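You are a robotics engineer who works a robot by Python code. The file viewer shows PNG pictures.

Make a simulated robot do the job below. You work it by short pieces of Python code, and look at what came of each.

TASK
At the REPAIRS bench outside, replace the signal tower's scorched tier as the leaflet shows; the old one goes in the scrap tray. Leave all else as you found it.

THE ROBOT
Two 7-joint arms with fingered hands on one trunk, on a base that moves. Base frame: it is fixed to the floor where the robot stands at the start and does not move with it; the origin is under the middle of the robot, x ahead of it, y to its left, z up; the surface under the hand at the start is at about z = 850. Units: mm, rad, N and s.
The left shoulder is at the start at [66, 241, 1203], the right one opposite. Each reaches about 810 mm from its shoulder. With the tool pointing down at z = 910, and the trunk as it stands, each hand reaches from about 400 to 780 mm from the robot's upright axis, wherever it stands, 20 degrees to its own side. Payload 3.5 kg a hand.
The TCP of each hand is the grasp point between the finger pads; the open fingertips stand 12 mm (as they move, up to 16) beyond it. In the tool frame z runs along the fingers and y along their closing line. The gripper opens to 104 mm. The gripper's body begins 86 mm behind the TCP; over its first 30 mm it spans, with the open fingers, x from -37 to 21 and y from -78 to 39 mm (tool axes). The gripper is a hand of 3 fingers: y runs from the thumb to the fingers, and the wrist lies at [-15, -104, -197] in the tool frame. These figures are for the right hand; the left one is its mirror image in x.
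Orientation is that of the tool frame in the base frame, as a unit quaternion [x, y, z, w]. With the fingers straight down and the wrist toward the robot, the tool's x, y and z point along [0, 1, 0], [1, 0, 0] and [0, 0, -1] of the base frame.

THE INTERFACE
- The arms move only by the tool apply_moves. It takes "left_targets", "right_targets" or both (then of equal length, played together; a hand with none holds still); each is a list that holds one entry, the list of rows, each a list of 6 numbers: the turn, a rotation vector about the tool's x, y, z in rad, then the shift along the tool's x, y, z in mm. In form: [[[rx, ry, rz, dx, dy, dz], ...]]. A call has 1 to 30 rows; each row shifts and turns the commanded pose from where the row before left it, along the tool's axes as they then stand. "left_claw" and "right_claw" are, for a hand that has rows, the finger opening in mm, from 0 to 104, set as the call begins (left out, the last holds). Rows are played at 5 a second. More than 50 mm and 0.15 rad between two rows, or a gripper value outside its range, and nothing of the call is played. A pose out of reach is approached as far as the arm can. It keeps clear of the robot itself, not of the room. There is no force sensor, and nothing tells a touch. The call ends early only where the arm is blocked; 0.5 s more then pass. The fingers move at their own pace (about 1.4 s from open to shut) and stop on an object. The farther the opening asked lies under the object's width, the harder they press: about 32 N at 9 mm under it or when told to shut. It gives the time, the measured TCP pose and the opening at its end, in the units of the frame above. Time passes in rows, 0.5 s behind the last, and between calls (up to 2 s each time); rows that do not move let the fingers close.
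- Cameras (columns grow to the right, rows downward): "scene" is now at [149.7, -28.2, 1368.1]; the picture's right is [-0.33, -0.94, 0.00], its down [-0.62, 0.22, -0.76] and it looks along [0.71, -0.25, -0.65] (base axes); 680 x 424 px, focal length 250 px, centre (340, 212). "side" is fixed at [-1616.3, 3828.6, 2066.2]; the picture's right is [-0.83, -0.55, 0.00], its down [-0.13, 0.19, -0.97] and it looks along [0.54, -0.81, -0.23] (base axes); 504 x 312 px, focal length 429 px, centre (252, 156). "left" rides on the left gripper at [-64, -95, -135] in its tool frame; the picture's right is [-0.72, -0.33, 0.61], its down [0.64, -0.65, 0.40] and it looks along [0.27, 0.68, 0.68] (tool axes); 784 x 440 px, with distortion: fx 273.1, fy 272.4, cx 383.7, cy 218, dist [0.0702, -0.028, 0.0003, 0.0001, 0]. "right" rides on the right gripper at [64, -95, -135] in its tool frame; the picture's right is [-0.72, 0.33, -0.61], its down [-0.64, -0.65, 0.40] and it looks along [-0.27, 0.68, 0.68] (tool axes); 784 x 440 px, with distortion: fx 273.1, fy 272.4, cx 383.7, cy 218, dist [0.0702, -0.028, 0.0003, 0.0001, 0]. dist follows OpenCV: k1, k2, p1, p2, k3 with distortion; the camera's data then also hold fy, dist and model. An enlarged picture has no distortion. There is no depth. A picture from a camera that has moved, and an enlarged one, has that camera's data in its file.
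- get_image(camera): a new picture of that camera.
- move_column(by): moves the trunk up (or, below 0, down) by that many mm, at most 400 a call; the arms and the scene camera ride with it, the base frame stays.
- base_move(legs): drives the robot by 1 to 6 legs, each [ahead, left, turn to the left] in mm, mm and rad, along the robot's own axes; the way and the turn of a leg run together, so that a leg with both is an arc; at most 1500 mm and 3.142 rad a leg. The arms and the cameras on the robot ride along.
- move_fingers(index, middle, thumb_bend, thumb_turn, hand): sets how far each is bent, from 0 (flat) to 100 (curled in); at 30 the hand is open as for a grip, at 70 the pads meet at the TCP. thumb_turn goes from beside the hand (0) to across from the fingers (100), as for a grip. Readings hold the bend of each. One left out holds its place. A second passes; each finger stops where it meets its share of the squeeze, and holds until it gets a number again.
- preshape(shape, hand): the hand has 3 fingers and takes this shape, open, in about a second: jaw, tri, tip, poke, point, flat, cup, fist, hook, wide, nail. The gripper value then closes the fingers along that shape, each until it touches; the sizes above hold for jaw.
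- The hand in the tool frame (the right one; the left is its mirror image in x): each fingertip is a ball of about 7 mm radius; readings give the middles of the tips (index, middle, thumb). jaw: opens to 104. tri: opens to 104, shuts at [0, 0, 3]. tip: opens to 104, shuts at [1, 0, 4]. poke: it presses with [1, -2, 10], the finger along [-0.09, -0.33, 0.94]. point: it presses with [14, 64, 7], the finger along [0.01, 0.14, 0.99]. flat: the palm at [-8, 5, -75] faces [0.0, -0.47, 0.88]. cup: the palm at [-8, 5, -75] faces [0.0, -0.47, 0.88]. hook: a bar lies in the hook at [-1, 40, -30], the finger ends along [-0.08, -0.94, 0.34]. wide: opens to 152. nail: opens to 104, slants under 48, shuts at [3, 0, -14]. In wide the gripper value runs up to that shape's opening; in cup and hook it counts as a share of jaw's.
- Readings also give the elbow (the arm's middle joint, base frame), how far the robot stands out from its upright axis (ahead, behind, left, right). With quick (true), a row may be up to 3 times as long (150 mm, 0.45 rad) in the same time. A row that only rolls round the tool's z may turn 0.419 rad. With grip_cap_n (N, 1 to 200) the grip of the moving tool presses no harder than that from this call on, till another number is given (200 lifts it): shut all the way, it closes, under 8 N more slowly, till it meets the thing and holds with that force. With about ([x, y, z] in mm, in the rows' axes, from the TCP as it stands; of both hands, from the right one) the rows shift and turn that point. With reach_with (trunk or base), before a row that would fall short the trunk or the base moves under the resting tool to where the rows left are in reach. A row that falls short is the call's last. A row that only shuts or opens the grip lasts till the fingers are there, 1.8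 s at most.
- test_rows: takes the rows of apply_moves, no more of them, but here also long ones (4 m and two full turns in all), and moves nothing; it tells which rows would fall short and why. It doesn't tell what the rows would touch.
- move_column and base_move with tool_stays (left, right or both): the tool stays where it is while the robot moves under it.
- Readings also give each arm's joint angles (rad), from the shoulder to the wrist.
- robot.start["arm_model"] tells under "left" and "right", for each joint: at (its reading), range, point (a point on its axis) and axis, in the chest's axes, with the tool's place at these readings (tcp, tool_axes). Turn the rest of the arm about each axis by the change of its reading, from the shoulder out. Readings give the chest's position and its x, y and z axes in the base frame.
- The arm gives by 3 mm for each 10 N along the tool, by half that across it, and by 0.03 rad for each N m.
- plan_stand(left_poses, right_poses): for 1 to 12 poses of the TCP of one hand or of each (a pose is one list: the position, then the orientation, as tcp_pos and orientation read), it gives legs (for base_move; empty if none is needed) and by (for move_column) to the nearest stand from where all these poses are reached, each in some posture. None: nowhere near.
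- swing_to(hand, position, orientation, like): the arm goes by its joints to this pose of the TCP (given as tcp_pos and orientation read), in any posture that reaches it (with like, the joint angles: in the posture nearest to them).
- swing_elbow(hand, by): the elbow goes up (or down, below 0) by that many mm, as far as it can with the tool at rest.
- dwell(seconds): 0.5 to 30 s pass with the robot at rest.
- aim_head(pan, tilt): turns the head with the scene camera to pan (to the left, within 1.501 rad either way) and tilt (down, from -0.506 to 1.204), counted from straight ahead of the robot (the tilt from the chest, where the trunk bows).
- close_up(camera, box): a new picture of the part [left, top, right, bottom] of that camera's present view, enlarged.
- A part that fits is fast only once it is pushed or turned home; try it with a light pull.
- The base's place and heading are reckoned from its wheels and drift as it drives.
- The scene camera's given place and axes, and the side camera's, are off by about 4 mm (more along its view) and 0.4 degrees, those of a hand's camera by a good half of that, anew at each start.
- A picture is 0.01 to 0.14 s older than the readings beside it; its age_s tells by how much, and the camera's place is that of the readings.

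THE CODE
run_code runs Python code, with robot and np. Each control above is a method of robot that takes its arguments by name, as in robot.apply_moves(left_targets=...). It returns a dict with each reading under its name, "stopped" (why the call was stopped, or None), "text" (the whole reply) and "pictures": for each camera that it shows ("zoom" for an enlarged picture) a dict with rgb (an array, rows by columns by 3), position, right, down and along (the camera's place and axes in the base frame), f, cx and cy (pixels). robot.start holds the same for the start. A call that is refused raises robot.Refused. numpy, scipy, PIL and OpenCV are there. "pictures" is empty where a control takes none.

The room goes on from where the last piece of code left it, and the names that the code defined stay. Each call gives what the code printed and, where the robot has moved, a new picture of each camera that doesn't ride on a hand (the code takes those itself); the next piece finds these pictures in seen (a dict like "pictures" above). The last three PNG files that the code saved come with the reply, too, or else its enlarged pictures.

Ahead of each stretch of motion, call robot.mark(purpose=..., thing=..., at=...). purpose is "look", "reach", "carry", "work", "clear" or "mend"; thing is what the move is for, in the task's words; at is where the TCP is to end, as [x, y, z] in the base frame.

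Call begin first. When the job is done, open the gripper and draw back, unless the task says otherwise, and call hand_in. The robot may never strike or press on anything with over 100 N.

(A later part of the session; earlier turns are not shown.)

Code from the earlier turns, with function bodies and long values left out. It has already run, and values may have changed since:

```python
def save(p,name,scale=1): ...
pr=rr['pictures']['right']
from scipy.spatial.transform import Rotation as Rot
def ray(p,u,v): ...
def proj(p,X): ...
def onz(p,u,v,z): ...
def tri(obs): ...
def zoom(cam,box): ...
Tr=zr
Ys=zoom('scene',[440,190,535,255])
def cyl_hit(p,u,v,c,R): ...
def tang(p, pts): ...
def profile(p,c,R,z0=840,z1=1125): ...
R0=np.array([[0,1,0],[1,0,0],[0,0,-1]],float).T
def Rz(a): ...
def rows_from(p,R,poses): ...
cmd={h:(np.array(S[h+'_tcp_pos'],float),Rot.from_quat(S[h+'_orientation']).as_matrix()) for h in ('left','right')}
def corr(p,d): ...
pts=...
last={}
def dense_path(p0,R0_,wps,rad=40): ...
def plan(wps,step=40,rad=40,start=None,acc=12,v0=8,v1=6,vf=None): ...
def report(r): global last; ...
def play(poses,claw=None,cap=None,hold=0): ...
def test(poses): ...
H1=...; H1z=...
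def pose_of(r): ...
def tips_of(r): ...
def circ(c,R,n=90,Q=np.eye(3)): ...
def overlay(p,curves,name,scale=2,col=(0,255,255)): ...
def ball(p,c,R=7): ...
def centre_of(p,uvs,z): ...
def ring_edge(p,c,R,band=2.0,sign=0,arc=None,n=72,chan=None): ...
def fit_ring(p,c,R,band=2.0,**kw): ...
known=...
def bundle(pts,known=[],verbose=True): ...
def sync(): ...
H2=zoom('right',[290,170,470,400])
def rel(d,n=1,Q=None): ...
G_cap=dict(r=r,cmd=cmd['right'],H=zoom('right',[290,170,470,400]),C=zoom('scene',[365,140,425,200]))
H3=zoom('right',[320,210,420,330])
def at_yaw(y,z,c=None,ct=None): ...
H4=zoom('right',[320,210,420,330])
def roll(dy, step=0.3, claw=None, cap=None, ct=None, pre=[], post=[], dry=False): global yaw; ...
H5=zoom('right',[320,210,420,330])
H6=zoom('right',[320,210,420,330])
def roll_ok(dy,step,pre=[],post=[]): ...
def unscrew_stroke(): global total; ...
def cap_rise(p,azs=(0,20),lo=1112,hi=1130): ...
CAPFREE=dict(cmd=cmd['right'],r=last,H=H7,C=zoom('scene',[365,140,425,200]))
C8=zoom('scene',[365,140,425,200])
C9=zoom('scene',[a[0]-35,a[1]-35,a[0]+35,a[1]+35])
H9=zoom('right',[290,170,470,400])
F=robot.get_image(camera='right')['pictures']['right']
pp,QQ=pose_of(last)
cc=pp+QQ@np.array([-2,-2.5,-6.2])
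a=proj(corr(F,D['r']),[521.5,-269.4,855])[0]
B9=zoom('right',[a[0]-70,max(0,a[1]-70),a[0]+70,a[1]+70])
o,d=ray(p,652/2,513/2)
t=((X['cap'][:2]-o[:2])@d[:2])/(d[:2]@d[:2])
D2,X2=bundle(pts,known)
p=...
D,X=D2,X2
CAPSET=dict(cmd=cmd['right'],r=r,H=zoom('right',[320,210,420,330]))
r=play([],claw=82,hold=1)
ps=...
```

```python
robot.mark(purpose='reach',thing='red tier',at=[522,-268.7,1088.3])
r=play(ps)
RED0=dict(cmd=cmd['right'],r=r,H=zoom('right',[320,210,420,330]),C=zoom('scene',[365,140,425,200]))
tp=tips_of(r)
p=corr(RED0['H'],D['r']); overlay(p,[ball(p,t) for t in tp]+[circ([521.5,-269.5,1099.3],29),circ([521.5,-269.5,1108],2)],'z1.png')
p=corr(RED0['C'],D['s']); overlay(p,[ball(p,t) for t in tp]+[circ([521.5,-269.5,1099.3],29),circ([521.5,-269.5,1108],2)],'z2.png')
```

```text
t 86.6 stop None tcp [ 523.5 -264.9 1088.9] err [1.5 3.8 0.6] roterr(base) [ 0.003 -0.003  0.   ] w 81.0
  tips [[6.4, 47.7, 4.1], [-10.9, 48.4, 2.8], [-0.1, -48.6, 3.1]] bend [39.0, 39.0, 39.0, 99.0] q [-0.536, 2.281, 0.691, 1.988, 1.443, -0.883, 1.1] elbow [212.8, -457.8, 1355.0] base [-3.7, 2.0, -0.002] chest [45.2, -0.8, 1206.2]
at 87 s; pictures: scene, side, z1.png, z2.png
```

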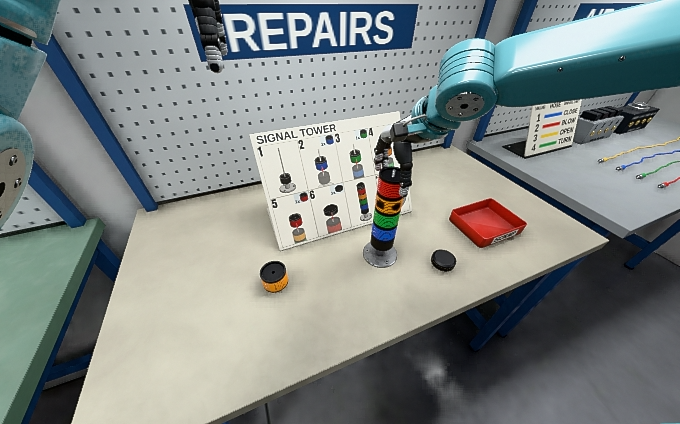

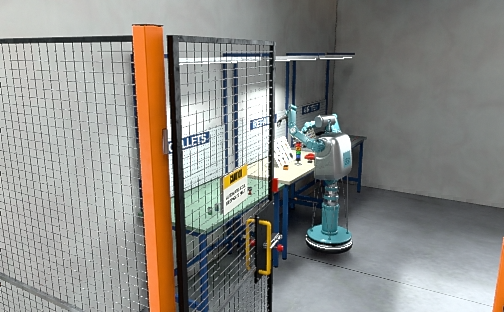

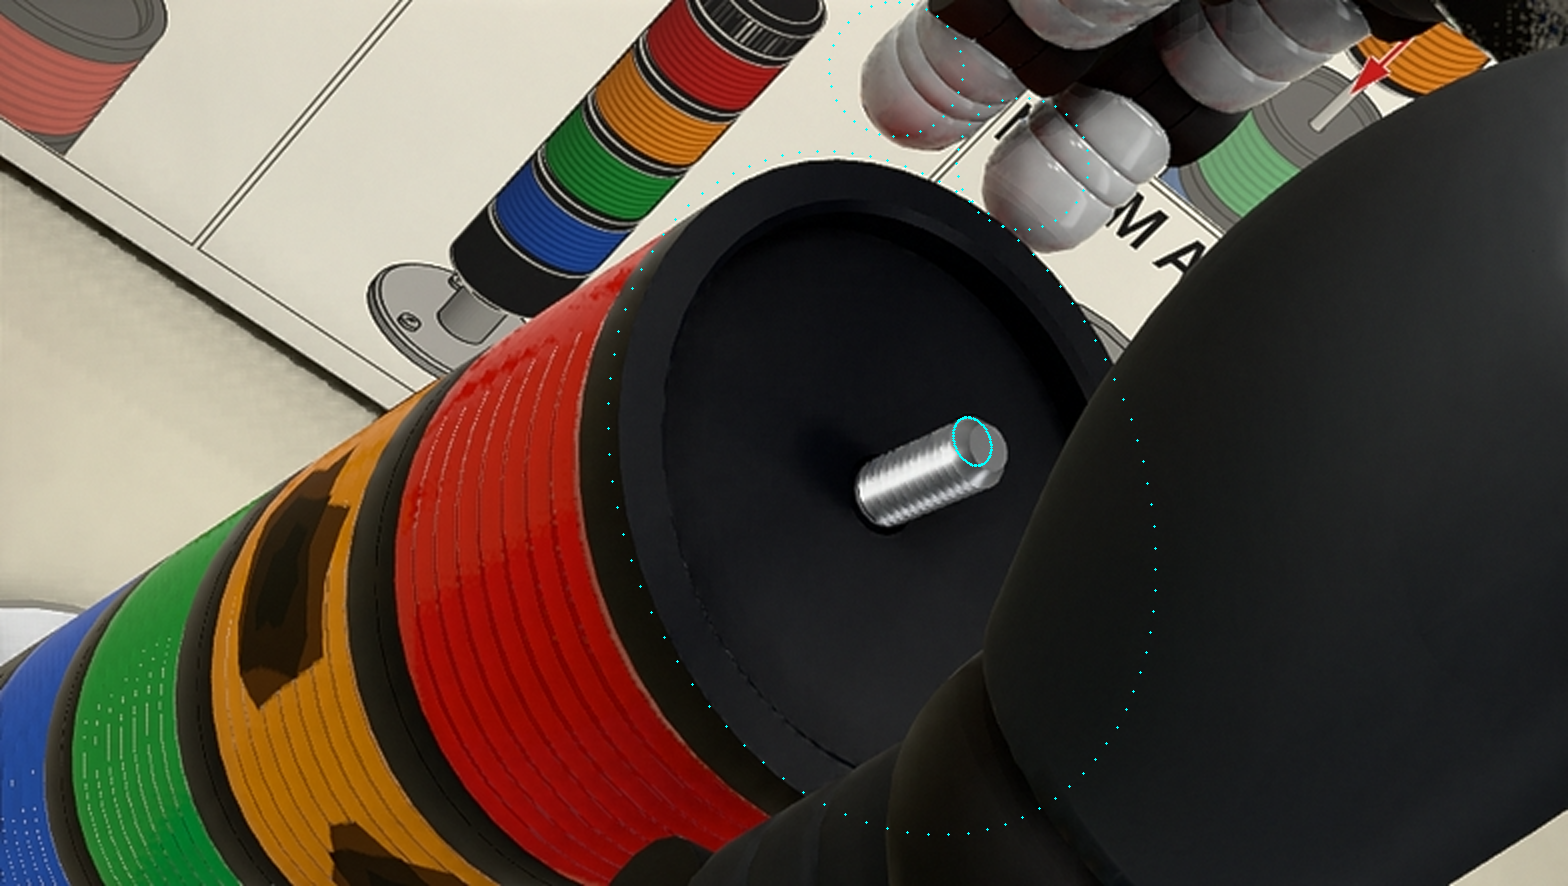

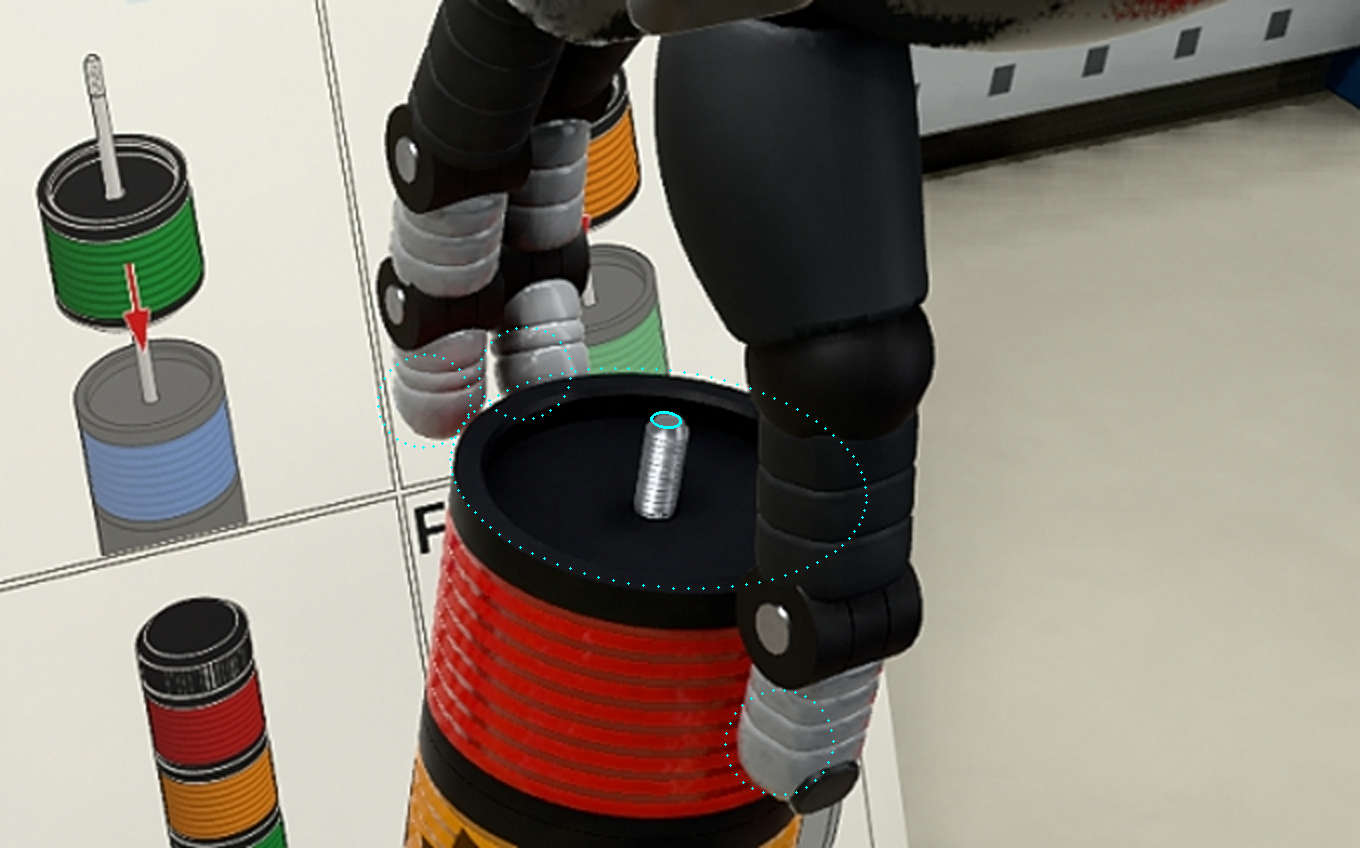

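```python
def camM(p): 
    M=np.array([p['right'],p['down'],p['along']],float).T; U,_,Vt=np.linalg.svd(M); return U@Vt
recs=[('start',robot.start,pr,None),('gcap',G_cap['r'],G_cap['H'],G_cap['cmd']),('free',CAPFREE['r'],CAPFREE['H'],CAPFREE['cmd']),('set',CAPSET['r'],CAPSET['H'],CAPSET['cmd']),('set2',CAPSET['r2'],CAPSET['H2'],CAPSET['cmd']),('red',RED0['r'],RED0['H'],RED0['cmd'])]
Ms=[];ts=[]
for n,r,p,c in recs:
    pp,QQ=pose_of(r); t=QQ.T@(p['position']-pp); M=QQ.T@camM(p); Ms.append(M); ts.append(t)
    print(n,t,Rot.from_matrix(Ms[0].T@M).as_rotvec())
Mm=Rot.from_matrix(np.array(Ms)).mean().as_matrix(); tm=np.array([64,-95,-135.])
def tcp_from(p):
    Q=camM(p)@Mm.T; return p['position']-Q@tm,Q
for n,r,p,c in recs:
    q,Q=tcp_from(p); print(n,q,'cmd',None if c is None else (q-c[0],Rot.from_matrix(Q@c[1].T).as_rotvec()))
for n,p in [('H1',H1),('H2',H2),('H3',H3),('H4',H4),('H5',H5),('H6',H6),('H9',H9)]: print(n,tcp_from(p)[0])
g=robot.get_image(camera='right'); print(g['text']); print(tcp_from(g['pictures']['right'])[0])
```

```text
start [  62.676  -93.712 -133.856] [0. 0. 0.]
gcap [  63.377  -94.711 -134.656] [-0.002 -0.002  0.   ]
free [  63.341  -94.004 -133.233] [-0.    -0.    -0.004]
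set [  64.681  -94.919 -134.587] [-0.003 -0.003 -0.002]
set2 [  63.471  -94.11  -134.565] [-0.001  0.002 -0.003]
red [  62.882  -93.818 -135.089] [-0.003  0.001 -0.002]
start [ 413.678 -389.965 1294.414] cmd None
gcap [ 523.729 -266.733 1106.954] cmd (array([ 2.229,  0.567, -1.046]), array([0.001, 0.002, 0.002]))
free [ 518.37  -266.945 1116.363] cmd (array([ 1.682,  2.865, -0.637]), array([ 0.007,  0.   , -0.004]))
set [ 445.372 -401.025  866.78 ] cmd (array([0.372, 3.975, 0.28 ]), array([ 0.004, -0.   ,  0.   ]))
set2 [ 447.035 -403.078  866.984] cmd (array([2.035, 1.922, 0.484]), array([ 0.002, -0.002,  0.   ]))
red [ 524.618 -266.346 1089.099] cmd (array([2.618, 2.354, 0.799]), array([ 0.001, -0.003, -0.001]))
H1 [ 524.457 -271.038 1147.547]
H2 [ 525.408 -268.123 1113.516]
H3 [ 524.367 -266.592 1108.906]
H4 [ 523.168 -266.529 1107.997]
H5 [ 518.256 -268.828 1108.594]
H6 [ 526.072 -270.051 1110.802]
H9 [ 445.906 -403.427  893.223]
taken
[ 524.618 -266.346 1089.099]
at 87 s; pictures: none, as the robot has not moved
```

```python
def tcam(p):
    q=dict(p); q['position']=np.array([63.6,-94.5,-134.6]); q['right'],q['down'],q['along']=Mm.T
    return corr(q,D['r'])
robot.mark(purpose='reach',thing='red tier',at=[521.3,-270.2,1088.3])
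r=play(rel([-0.7,-1.5,0]))
robot.mark(purpose='work',thing='red tier',at=[521.3,-270.2,1088.3])
r=play([],claw=0,cap=18,hold=1)
RED1=dict(cmd=cmd['right'],r=r,H=zoom('right',[320,210,420,330]),C=zoom('scene',[365,140,425,200]))
robot.mark(purpose='carry',thing='red tier',at=[521.3,-270.2,1165])
p0=cmd['right'][0]
r=play(plan([(p0+[0,0,77],R0)],step=16,v0=3,acc=4,v1=8))
RED2=dict(cmd=cmd['right'],r=r,H=zoom('right',[300,200,420,340]),C=zoom('scene',[360,115,430,205]),L=zoom('left',[700,60,784,220]))
save(RED1['H'],'z1.png',1.5); save(RED2['H'],'z2.png',2); save(RED2['C'],'z3.png',2)
```

```text
t 87.0 stop None tcp [ 521.4 -267.9 1088.5] err [0.1 2.3 0.2] roterr(base) [ 0.004 -0.001  0.   ] w 81.0
  tips [[6.4, 47.7, 4.1], [-10.9, 48.4, 2.8], [-0.1, -48.6, 3.1]] bend [39.0, 39.0, 39.0, 99.0] q [-0.534, 2.274, 0.688, 1.991, 1.44, -0.881, 1.096] elbow [212.5, -455.7, 1354.5] base [-3.7, 2.0, -0.002] chest [45.2, -0.8, 1206.2]
t 89.1 stop None tcp [ 521.9 -267.6 1088.6] err [0.6 2.6 0.3] roterr(base) [ 0.004 -0.001  0.   ] w 47.9
  tips [[5.7, 30.0, 4.3], [-12.2, 29.7, 3.7], [0.1, -34.3, 3.2]] bend [52.0, 52.0, 51.0, 100.0] q [-0.534, 2.274, 0.688, 1.991, 1.44, -0.881, 1.096] elbow [212.5, -455.7, 1354.5] base [-3.7, 2.0, -0.002] chest [45.4, -0.6, 1206.2]
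t 90.9 stop None tcp [ 522.3 -268.6 1166.2] err [1.  1.6 0.9] roterr(base) [ 0.004 -0.001  0.   ] w 47.9
  tips [[5.7, 30.0, 4.3], [-11.7, 31.1, 3.7], [0.1, -34.3, 3.2]] bend [52.0, 52.0, 52.0, 100.0] q [-0.422, 2.292, 0.78, 1.878, 1.674, -1.021, 0.904] elbow [195.2, -456.2, 1372.8] base [-3.7, 2.0, -0.002] chest [46.9, 0.0, 1205.7]
at 91 s; pictures: scene, side, z1.png, z2.png, z3.png
```

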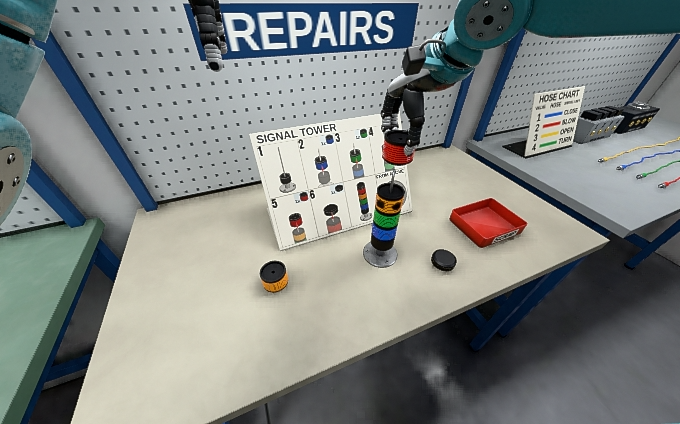

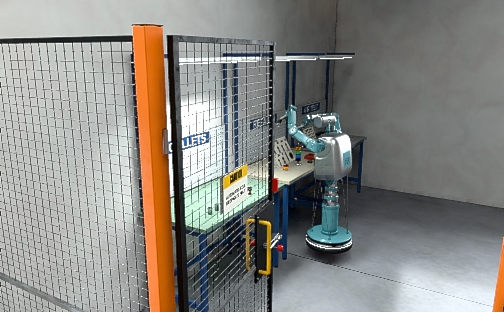

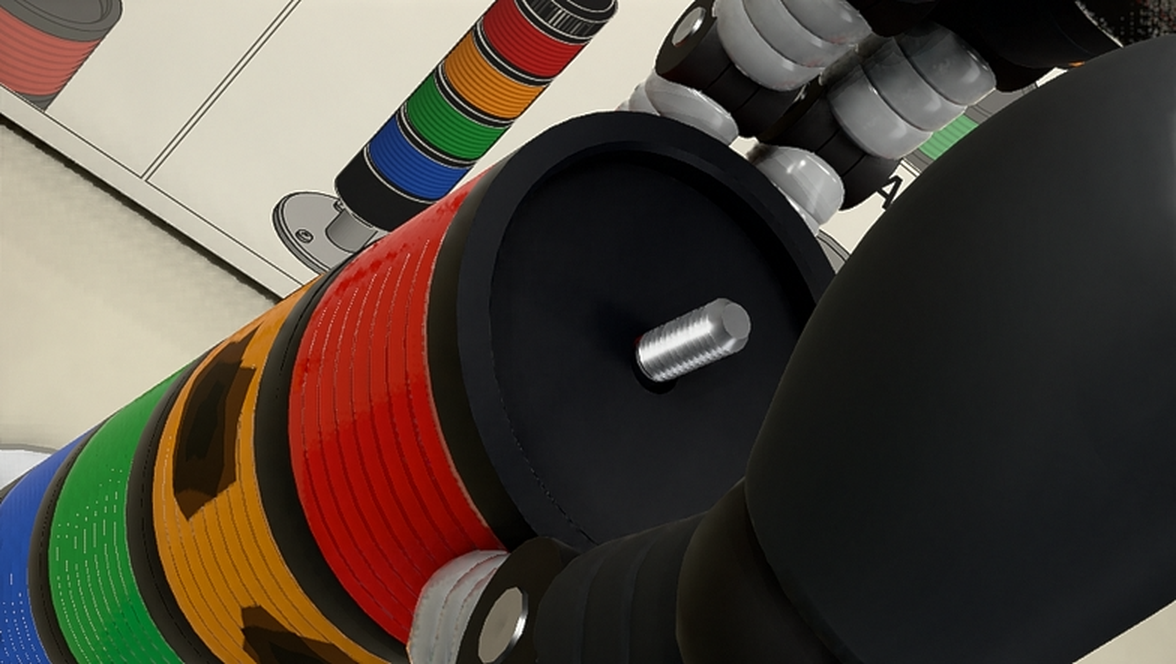

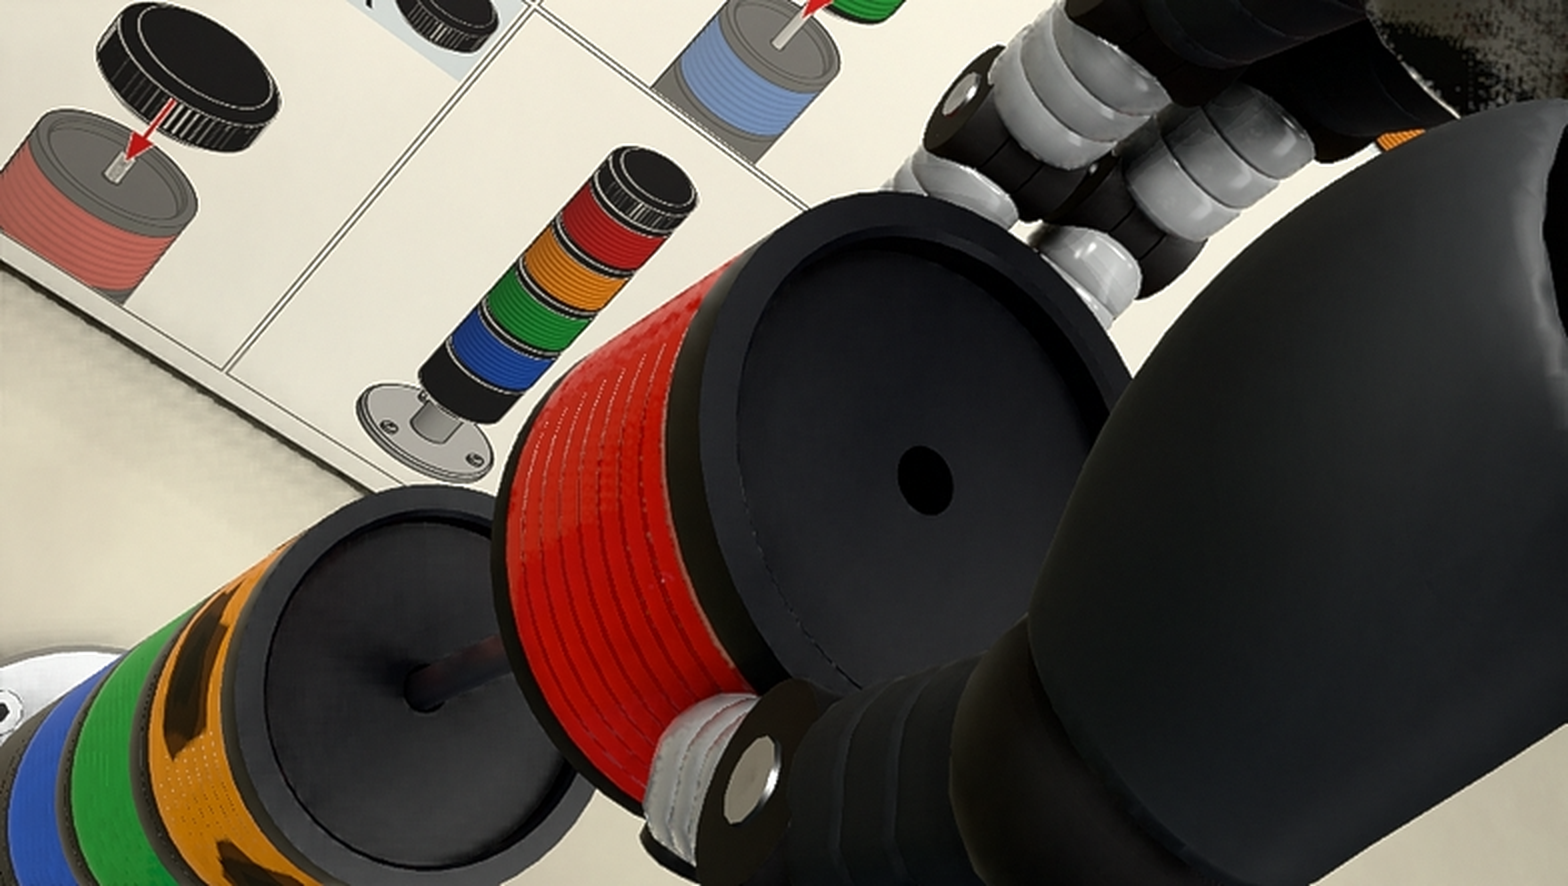

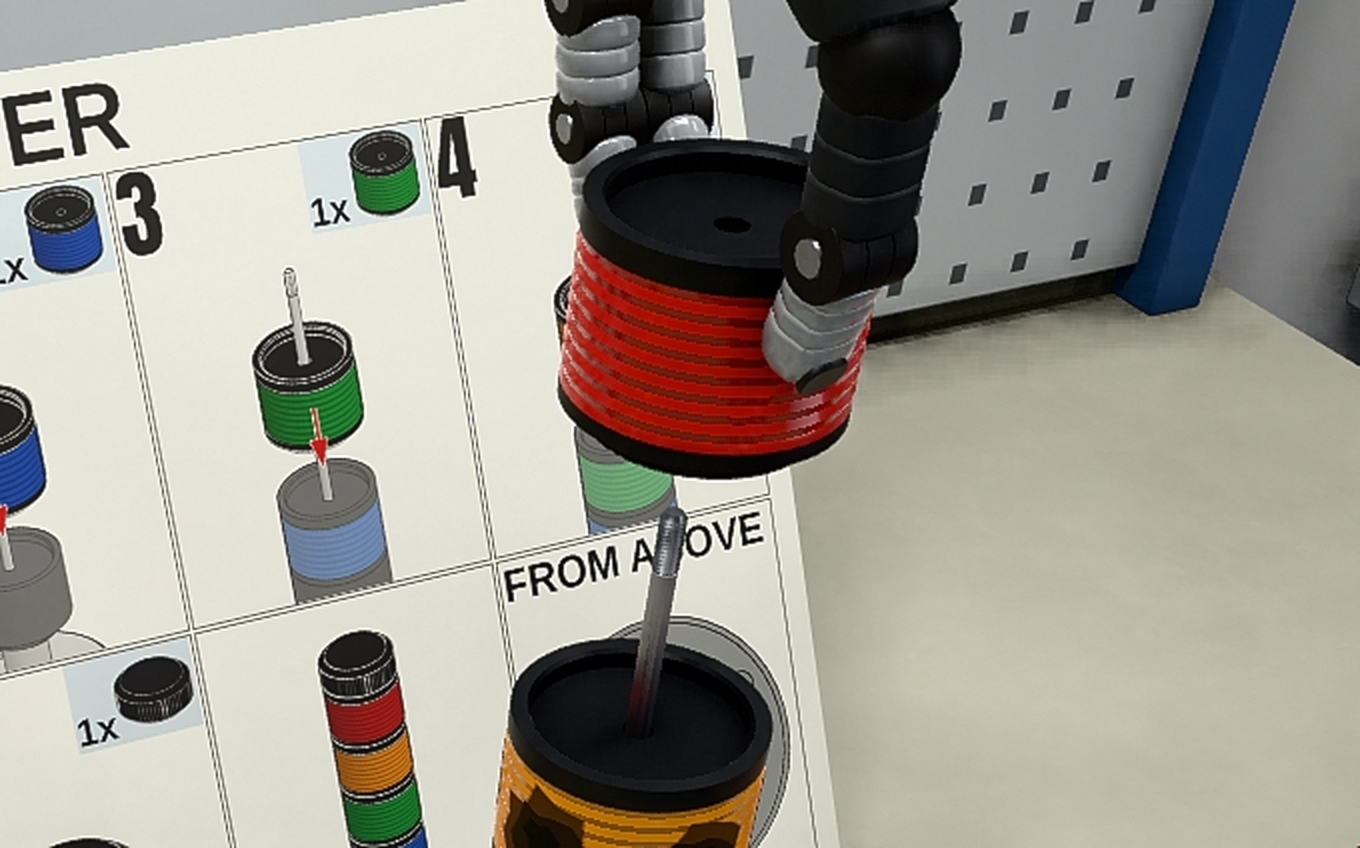

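```python
red_spot=[548,-392]
ps=plan([([548,-392,1160],R0,70),([548,-392,885.7],R0)],step=48,acc=10,v1=2)
print([tuple(map(int,q.round(0))) for q,Q in ps])
if test(ps):
    robot.mark(purpose='carry',thing='red tier',at=[548,-392,885.7])
    r=play(ps)
    REDSET=dict(cmd=cmd['right'],r=r,H=zoom('right',[300,200,420,340]))
    robot.mark(purpose='clear',thing='red tier',at=[548,-392,930])
    r=play([],claw=82,hold=1)
    REDSET['H2']=zoom('right',[300,200,420,340])
    save(REDSET['H'],'z1.png',1.5); save(REDSET['H2'],'z2.png',1.5)
pY=corr(Ys,D['s'])
for z in (885,890):
    W=np.array([onz(pY,u/1.5,v/1.5,z) for u,v in [(172,193),(540,80),(898,328),(495,478)]]); print(z,W,W.mean(0))
print([onz(pY,u/1.5,v/1.5,850) for u,v in [(135,290),(450,567),(835,425)]])
```

```text
[(524, -282, 1165), (529, -303, 1164), (535, -333, 1162), (543, -370, 1148), (548, -391, 1109), (548, -392, 1063), (548, -392, 1018), (548, -392, 980), (548, -392, 948), (548, -392, 923), (548, -392, 904), (548, -392, 892), (548, -392, 886)]
13 rows: every row is in reach
t 93.9 stop None tcp [ 545.8 -390.6  888.2] err [-2.2  1.4  2.5] roterr(base) [ 0.003 -0.003  0.   ] w 47.6
  tips [[5.7, 30.0, 4.3], [-11.7, 31.1, 3.7], [0.1, -34.3, 3.2]] bend [52.0, 52.0, 53.0, 100.0] q [-0.988, 2.154, 0.497, 1.696, 0.974, -0.407, 1.18] elbow [240.1, -484.7, 1258.5] base [-3.7, 2.0, -0.002] chest [46.8, 0.2, 1205.7]
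t 95.3 stop None tcp [ 546.3 -390.   886.5] err [-1.7  2.   0.8] roterr(base) [ 0.004 -0.001  0.   ] w 82.7
  tips [[5.7, 48.3, 3.2], [-10.7, 47.7, 3.6], [-0.9, -48.1, 3.1]] bend [38.0, 39.0, 38.0, 98.0] q [-0.993, 2.154, 0.501, 1.696, 0.969, -0.407, 1.182] elbow [235.3, -486.3, 1255.6] base [-3.7, 2.0, -0.002] chest [47.0, 0.0, 1205.7]
885 [[ 579.483 -534.788  885.   ]
 [ 588.158 -684.601  885.   ]
 [ 461.95  -693.75   885.   ]
 [ 452.5   -539.978  885.   ]] [ 520.523 -613.279  885.   ]
890 [[ 575.046 -529.521  890.   ]
 [ 583.631 -677.778  890.   ]
 [ 458.735 -686.831  890.   ]
 [ 449.382 -534.656  890.   ]] [ 516.698 -607.197  890.   ]
[array([ 575.094, -530.039,  850.   ]), array([ 451.398, -540.205,  850.   ]), array([ 458.826, -688.453,  850.   ])]
at 95 s; pictures: scene, side, z1.png, z2.png
```

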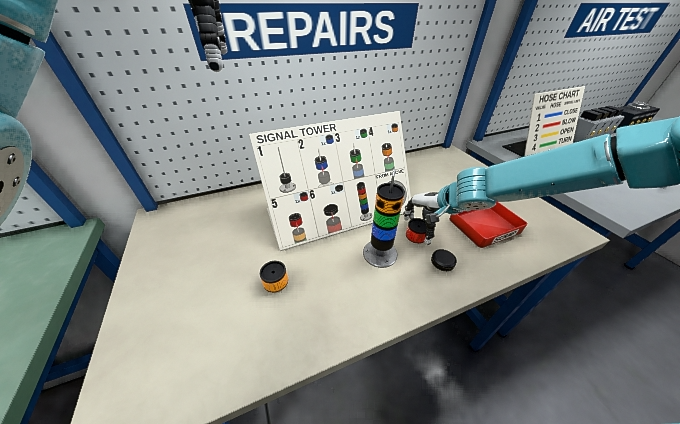

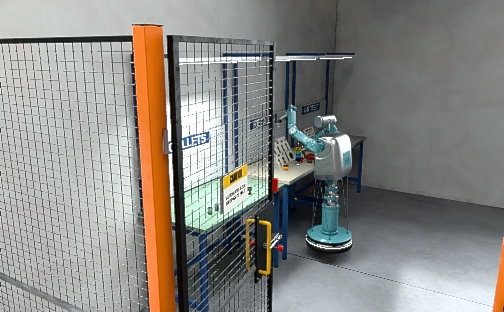

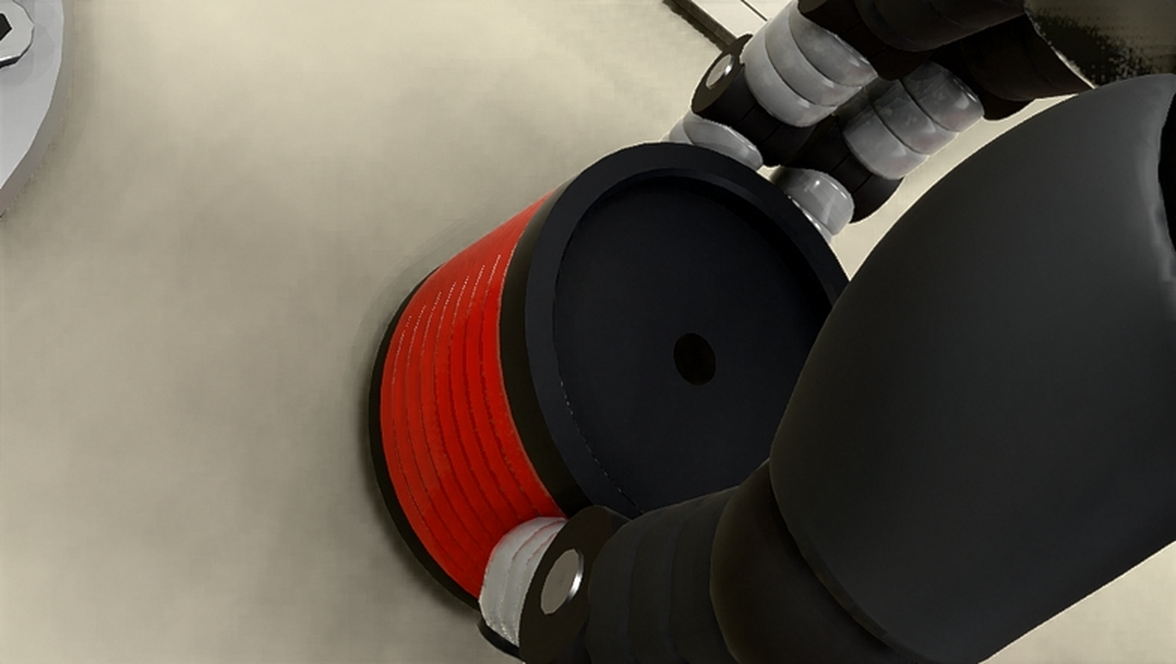

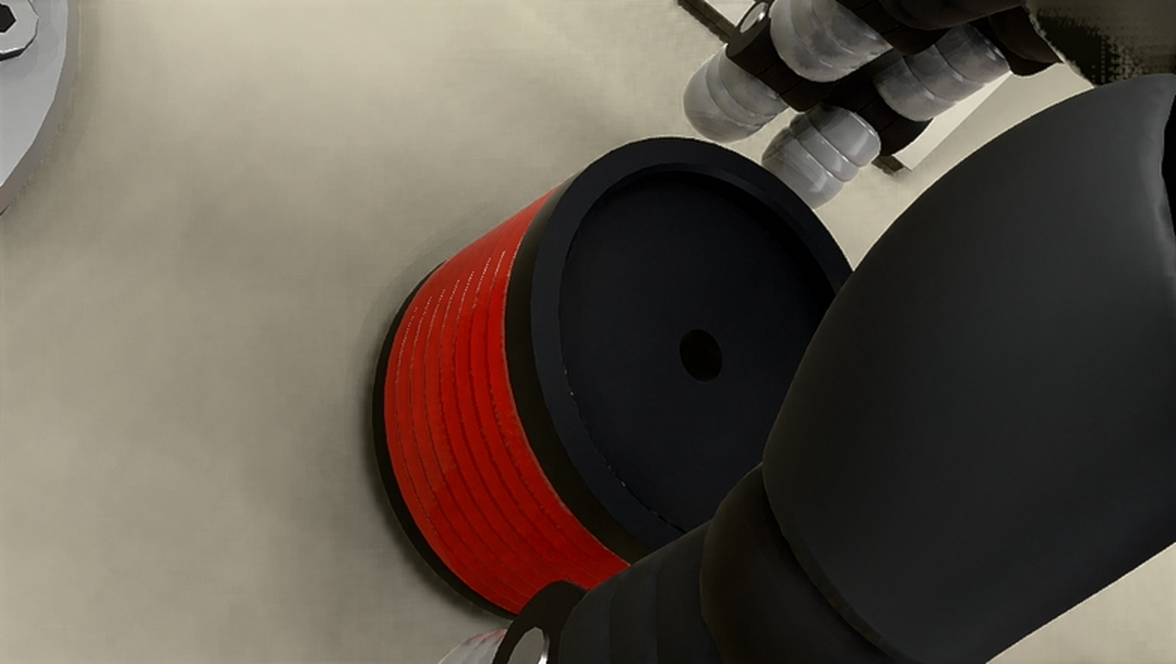

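```python
ps=plan([([548,-392,945],R0,20),([545,-380,1150],R0,70),([521.3,-270.2,1150],R0,35),([521.3,-270.2,1046.3],R0)],step=48,acc=12,v1=3)
print([tuple(map(int,q.round(0))) for q,Q in ps])
if test(ps):
    robot.mark(purpose='reach',thing='scorched tier',at=[521.3,-270.2,1046.3])
    r=play(ps)
    OLD0=dict(cmd=cmd['right'],r=r,H=zoom('right',[320,210,420,330]),C=zoom('scene',[355,130,435,220]))
    save(OLD0['H'],'z1.png',2); save(OLD0['C'],'z2.png',2)
```

```text
[(548, -392, 899), (548, -392, 922), (548, -391, 956), (547, -389, 1000), (547, -386, 1045), (546, -383, 1090), (542, -368, 1132), (534, -329, 1150), (525, -287, 1147), (521, -270, 1117), (521, -270, 1089), (521, -270, 1067), (521, -270, 1053), (521, -270, 1046)]
14 rows: every row is in reach
t 98.6 stop None tcp [ 520.8 -268.6 1045.3] err [-0.5  1.6 -1. ] roterr(base) [ 0.004 -0.001  0.   ] w 83.1
  tips [[5.7, 48.3, 3.2], [-10.7, 47.7, 3.6], [-0.9, -48.1, 3.1]] bend [38.0, 39.0, 38.0, 98.0] q [-0.529, 2.356, 0.511, 2.028, 1.319, -0.714, 1.257] elbow [223.2, -443.1, 1365.7] base [-3.7, 2.0, -0.002] chest [45.3, -0.2, 1207.0]
at 99 s; pictures: scene, side, z1.png, z2.png
```

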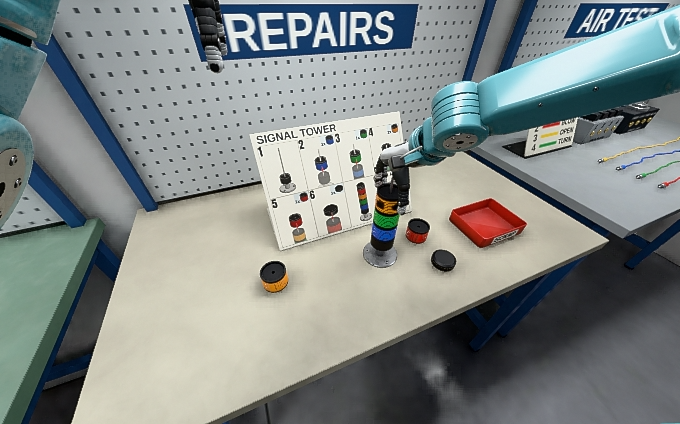

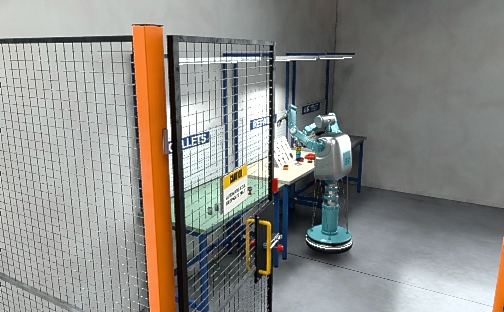

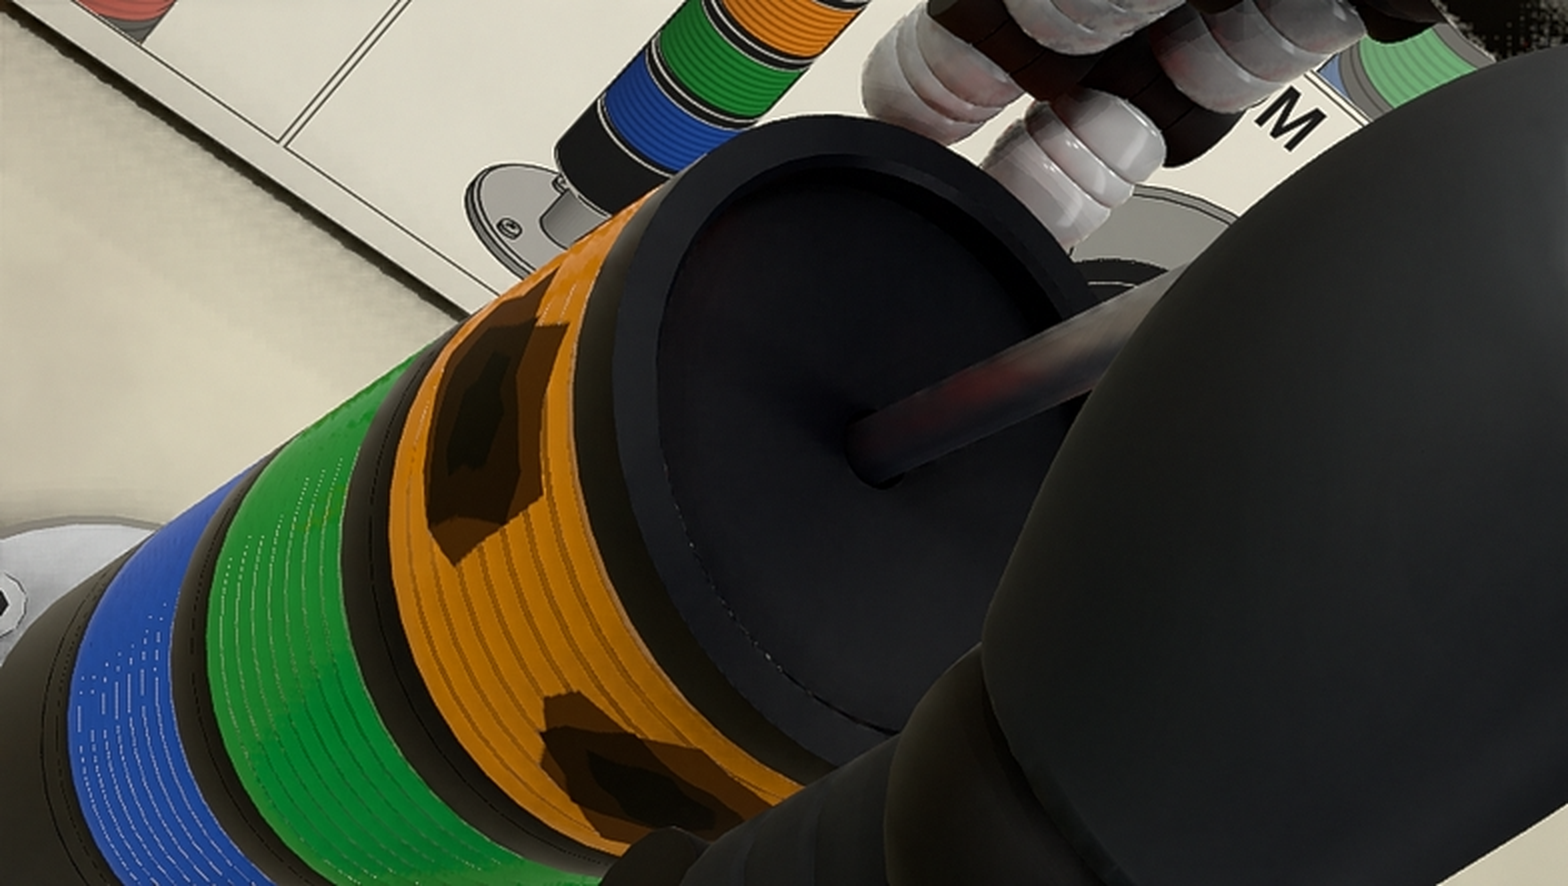

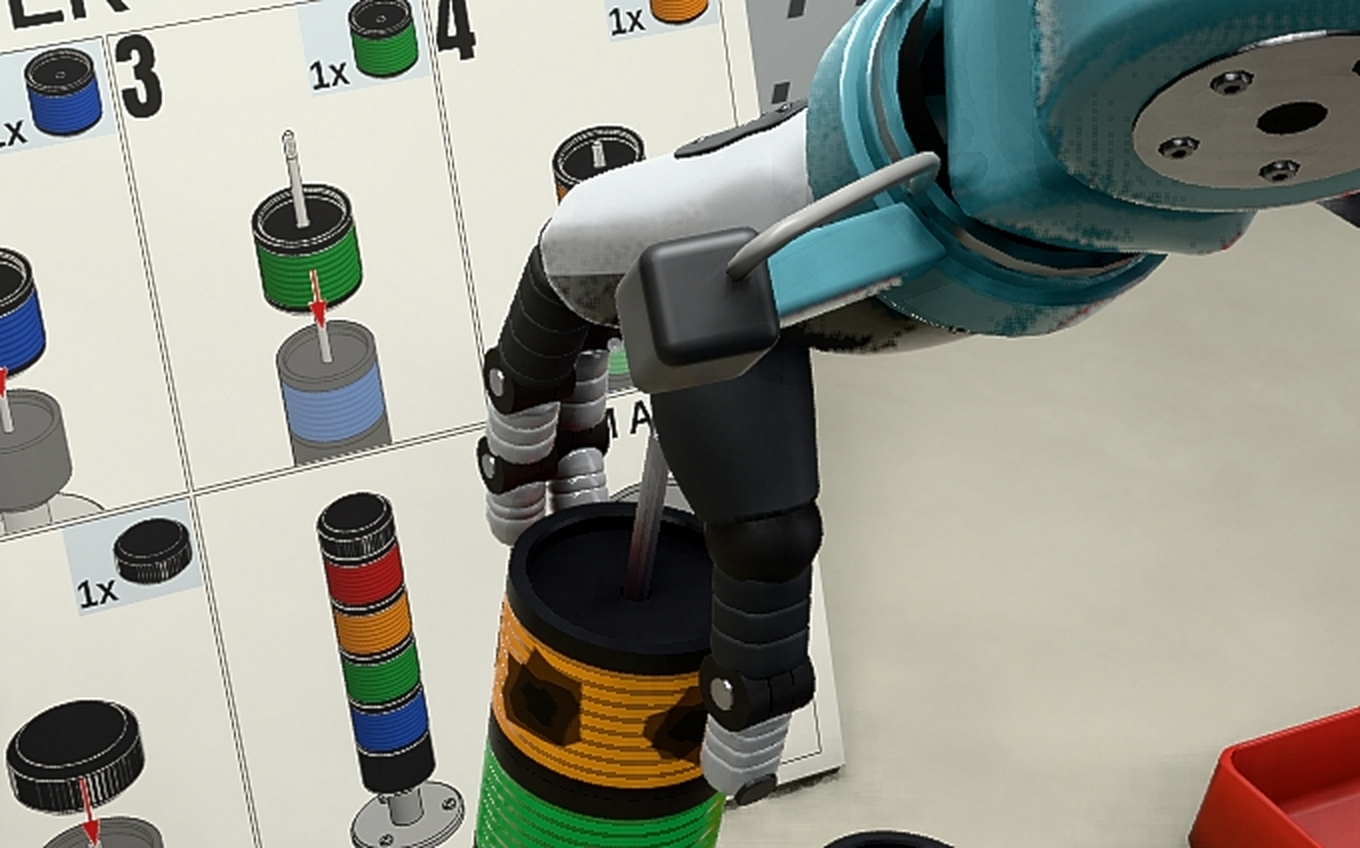

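```python
robot.mark(purpose='work',thing='scorched tier',at=[522.3,-269.4,1047])
r=play(rel([1.0,0.8,0.7]),claw=0,cap=18,hold=1)
OLD1=dict(cmd=cmd['right'],r=r,H=zoom('right',[320,210,420,330]),C=zoom('scene',[355,130,435,220]))
robot.mark(purpose='carry',thing='scorched tier',at=[522,-269.8,1165.3])
r=play(plan([([521.8,-269.8,1165.3],R0)],step=18,v0=3,acc=4,v1=8))
OLD2=dict(cmd=cmd['right'],r=r,H=zoom('right',[300,200,420,340]),C=zoom('scene',[360,115,430,205]),L=zoom('left',[700,60,784,220]),Hw=zoom('right',[230,200,420,380]))
save(OLD1['H'],'z1.png',1.5); save(OLD2['Hw'],'z2.png',2); save(OLD2['C'],'z3.png',2)
```

```text
t 99.5 stop None tcp [ 521.1 -267.1 1045.8] err [-1.2  2.3 -1.2] roterr(base) [ 0.004 -0.001  0.   ] w 64.9
  tips [[6.1, 38.5, 3.1], [-11.5, 36.6, 3.8], [0.5, -39.6, 2.5]] bend [45.0, 47.0, 44.0, 99.0] q [-0.539, 2.34, 0.541, 2.028, 1.321, -0.738, 1.244] elbow [221.3, -447.1, 1358.2] base [-3.7, 2.0, -0.002] chest [47.9, -0.1, 1206.5]
t 102.3 stop None tcp [ 522.3 -268.3 1167.3] err [0.5 1.5 2. ] roterr(base) [ 0.004 -0.001  0.   ] w 47.4
  tips [[5.6, 30.8, 3.2], [-11.9, 30.6, 3.8], [0.3, -34.0, 2.7]] bend [52.0, 52.0, 51.0, 100.0] q [-0.344, 2.358, 0.654, 1.874, 1.744, -0.934, 0.888] elbow [189.7, -442.2, 1392.3] base [-3.7, 2.0, -0.002] chest [48.0, -0.3, 1206.5]
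at 102 s; pictures: scene, side, z1.png, z2.png, z3.png
```

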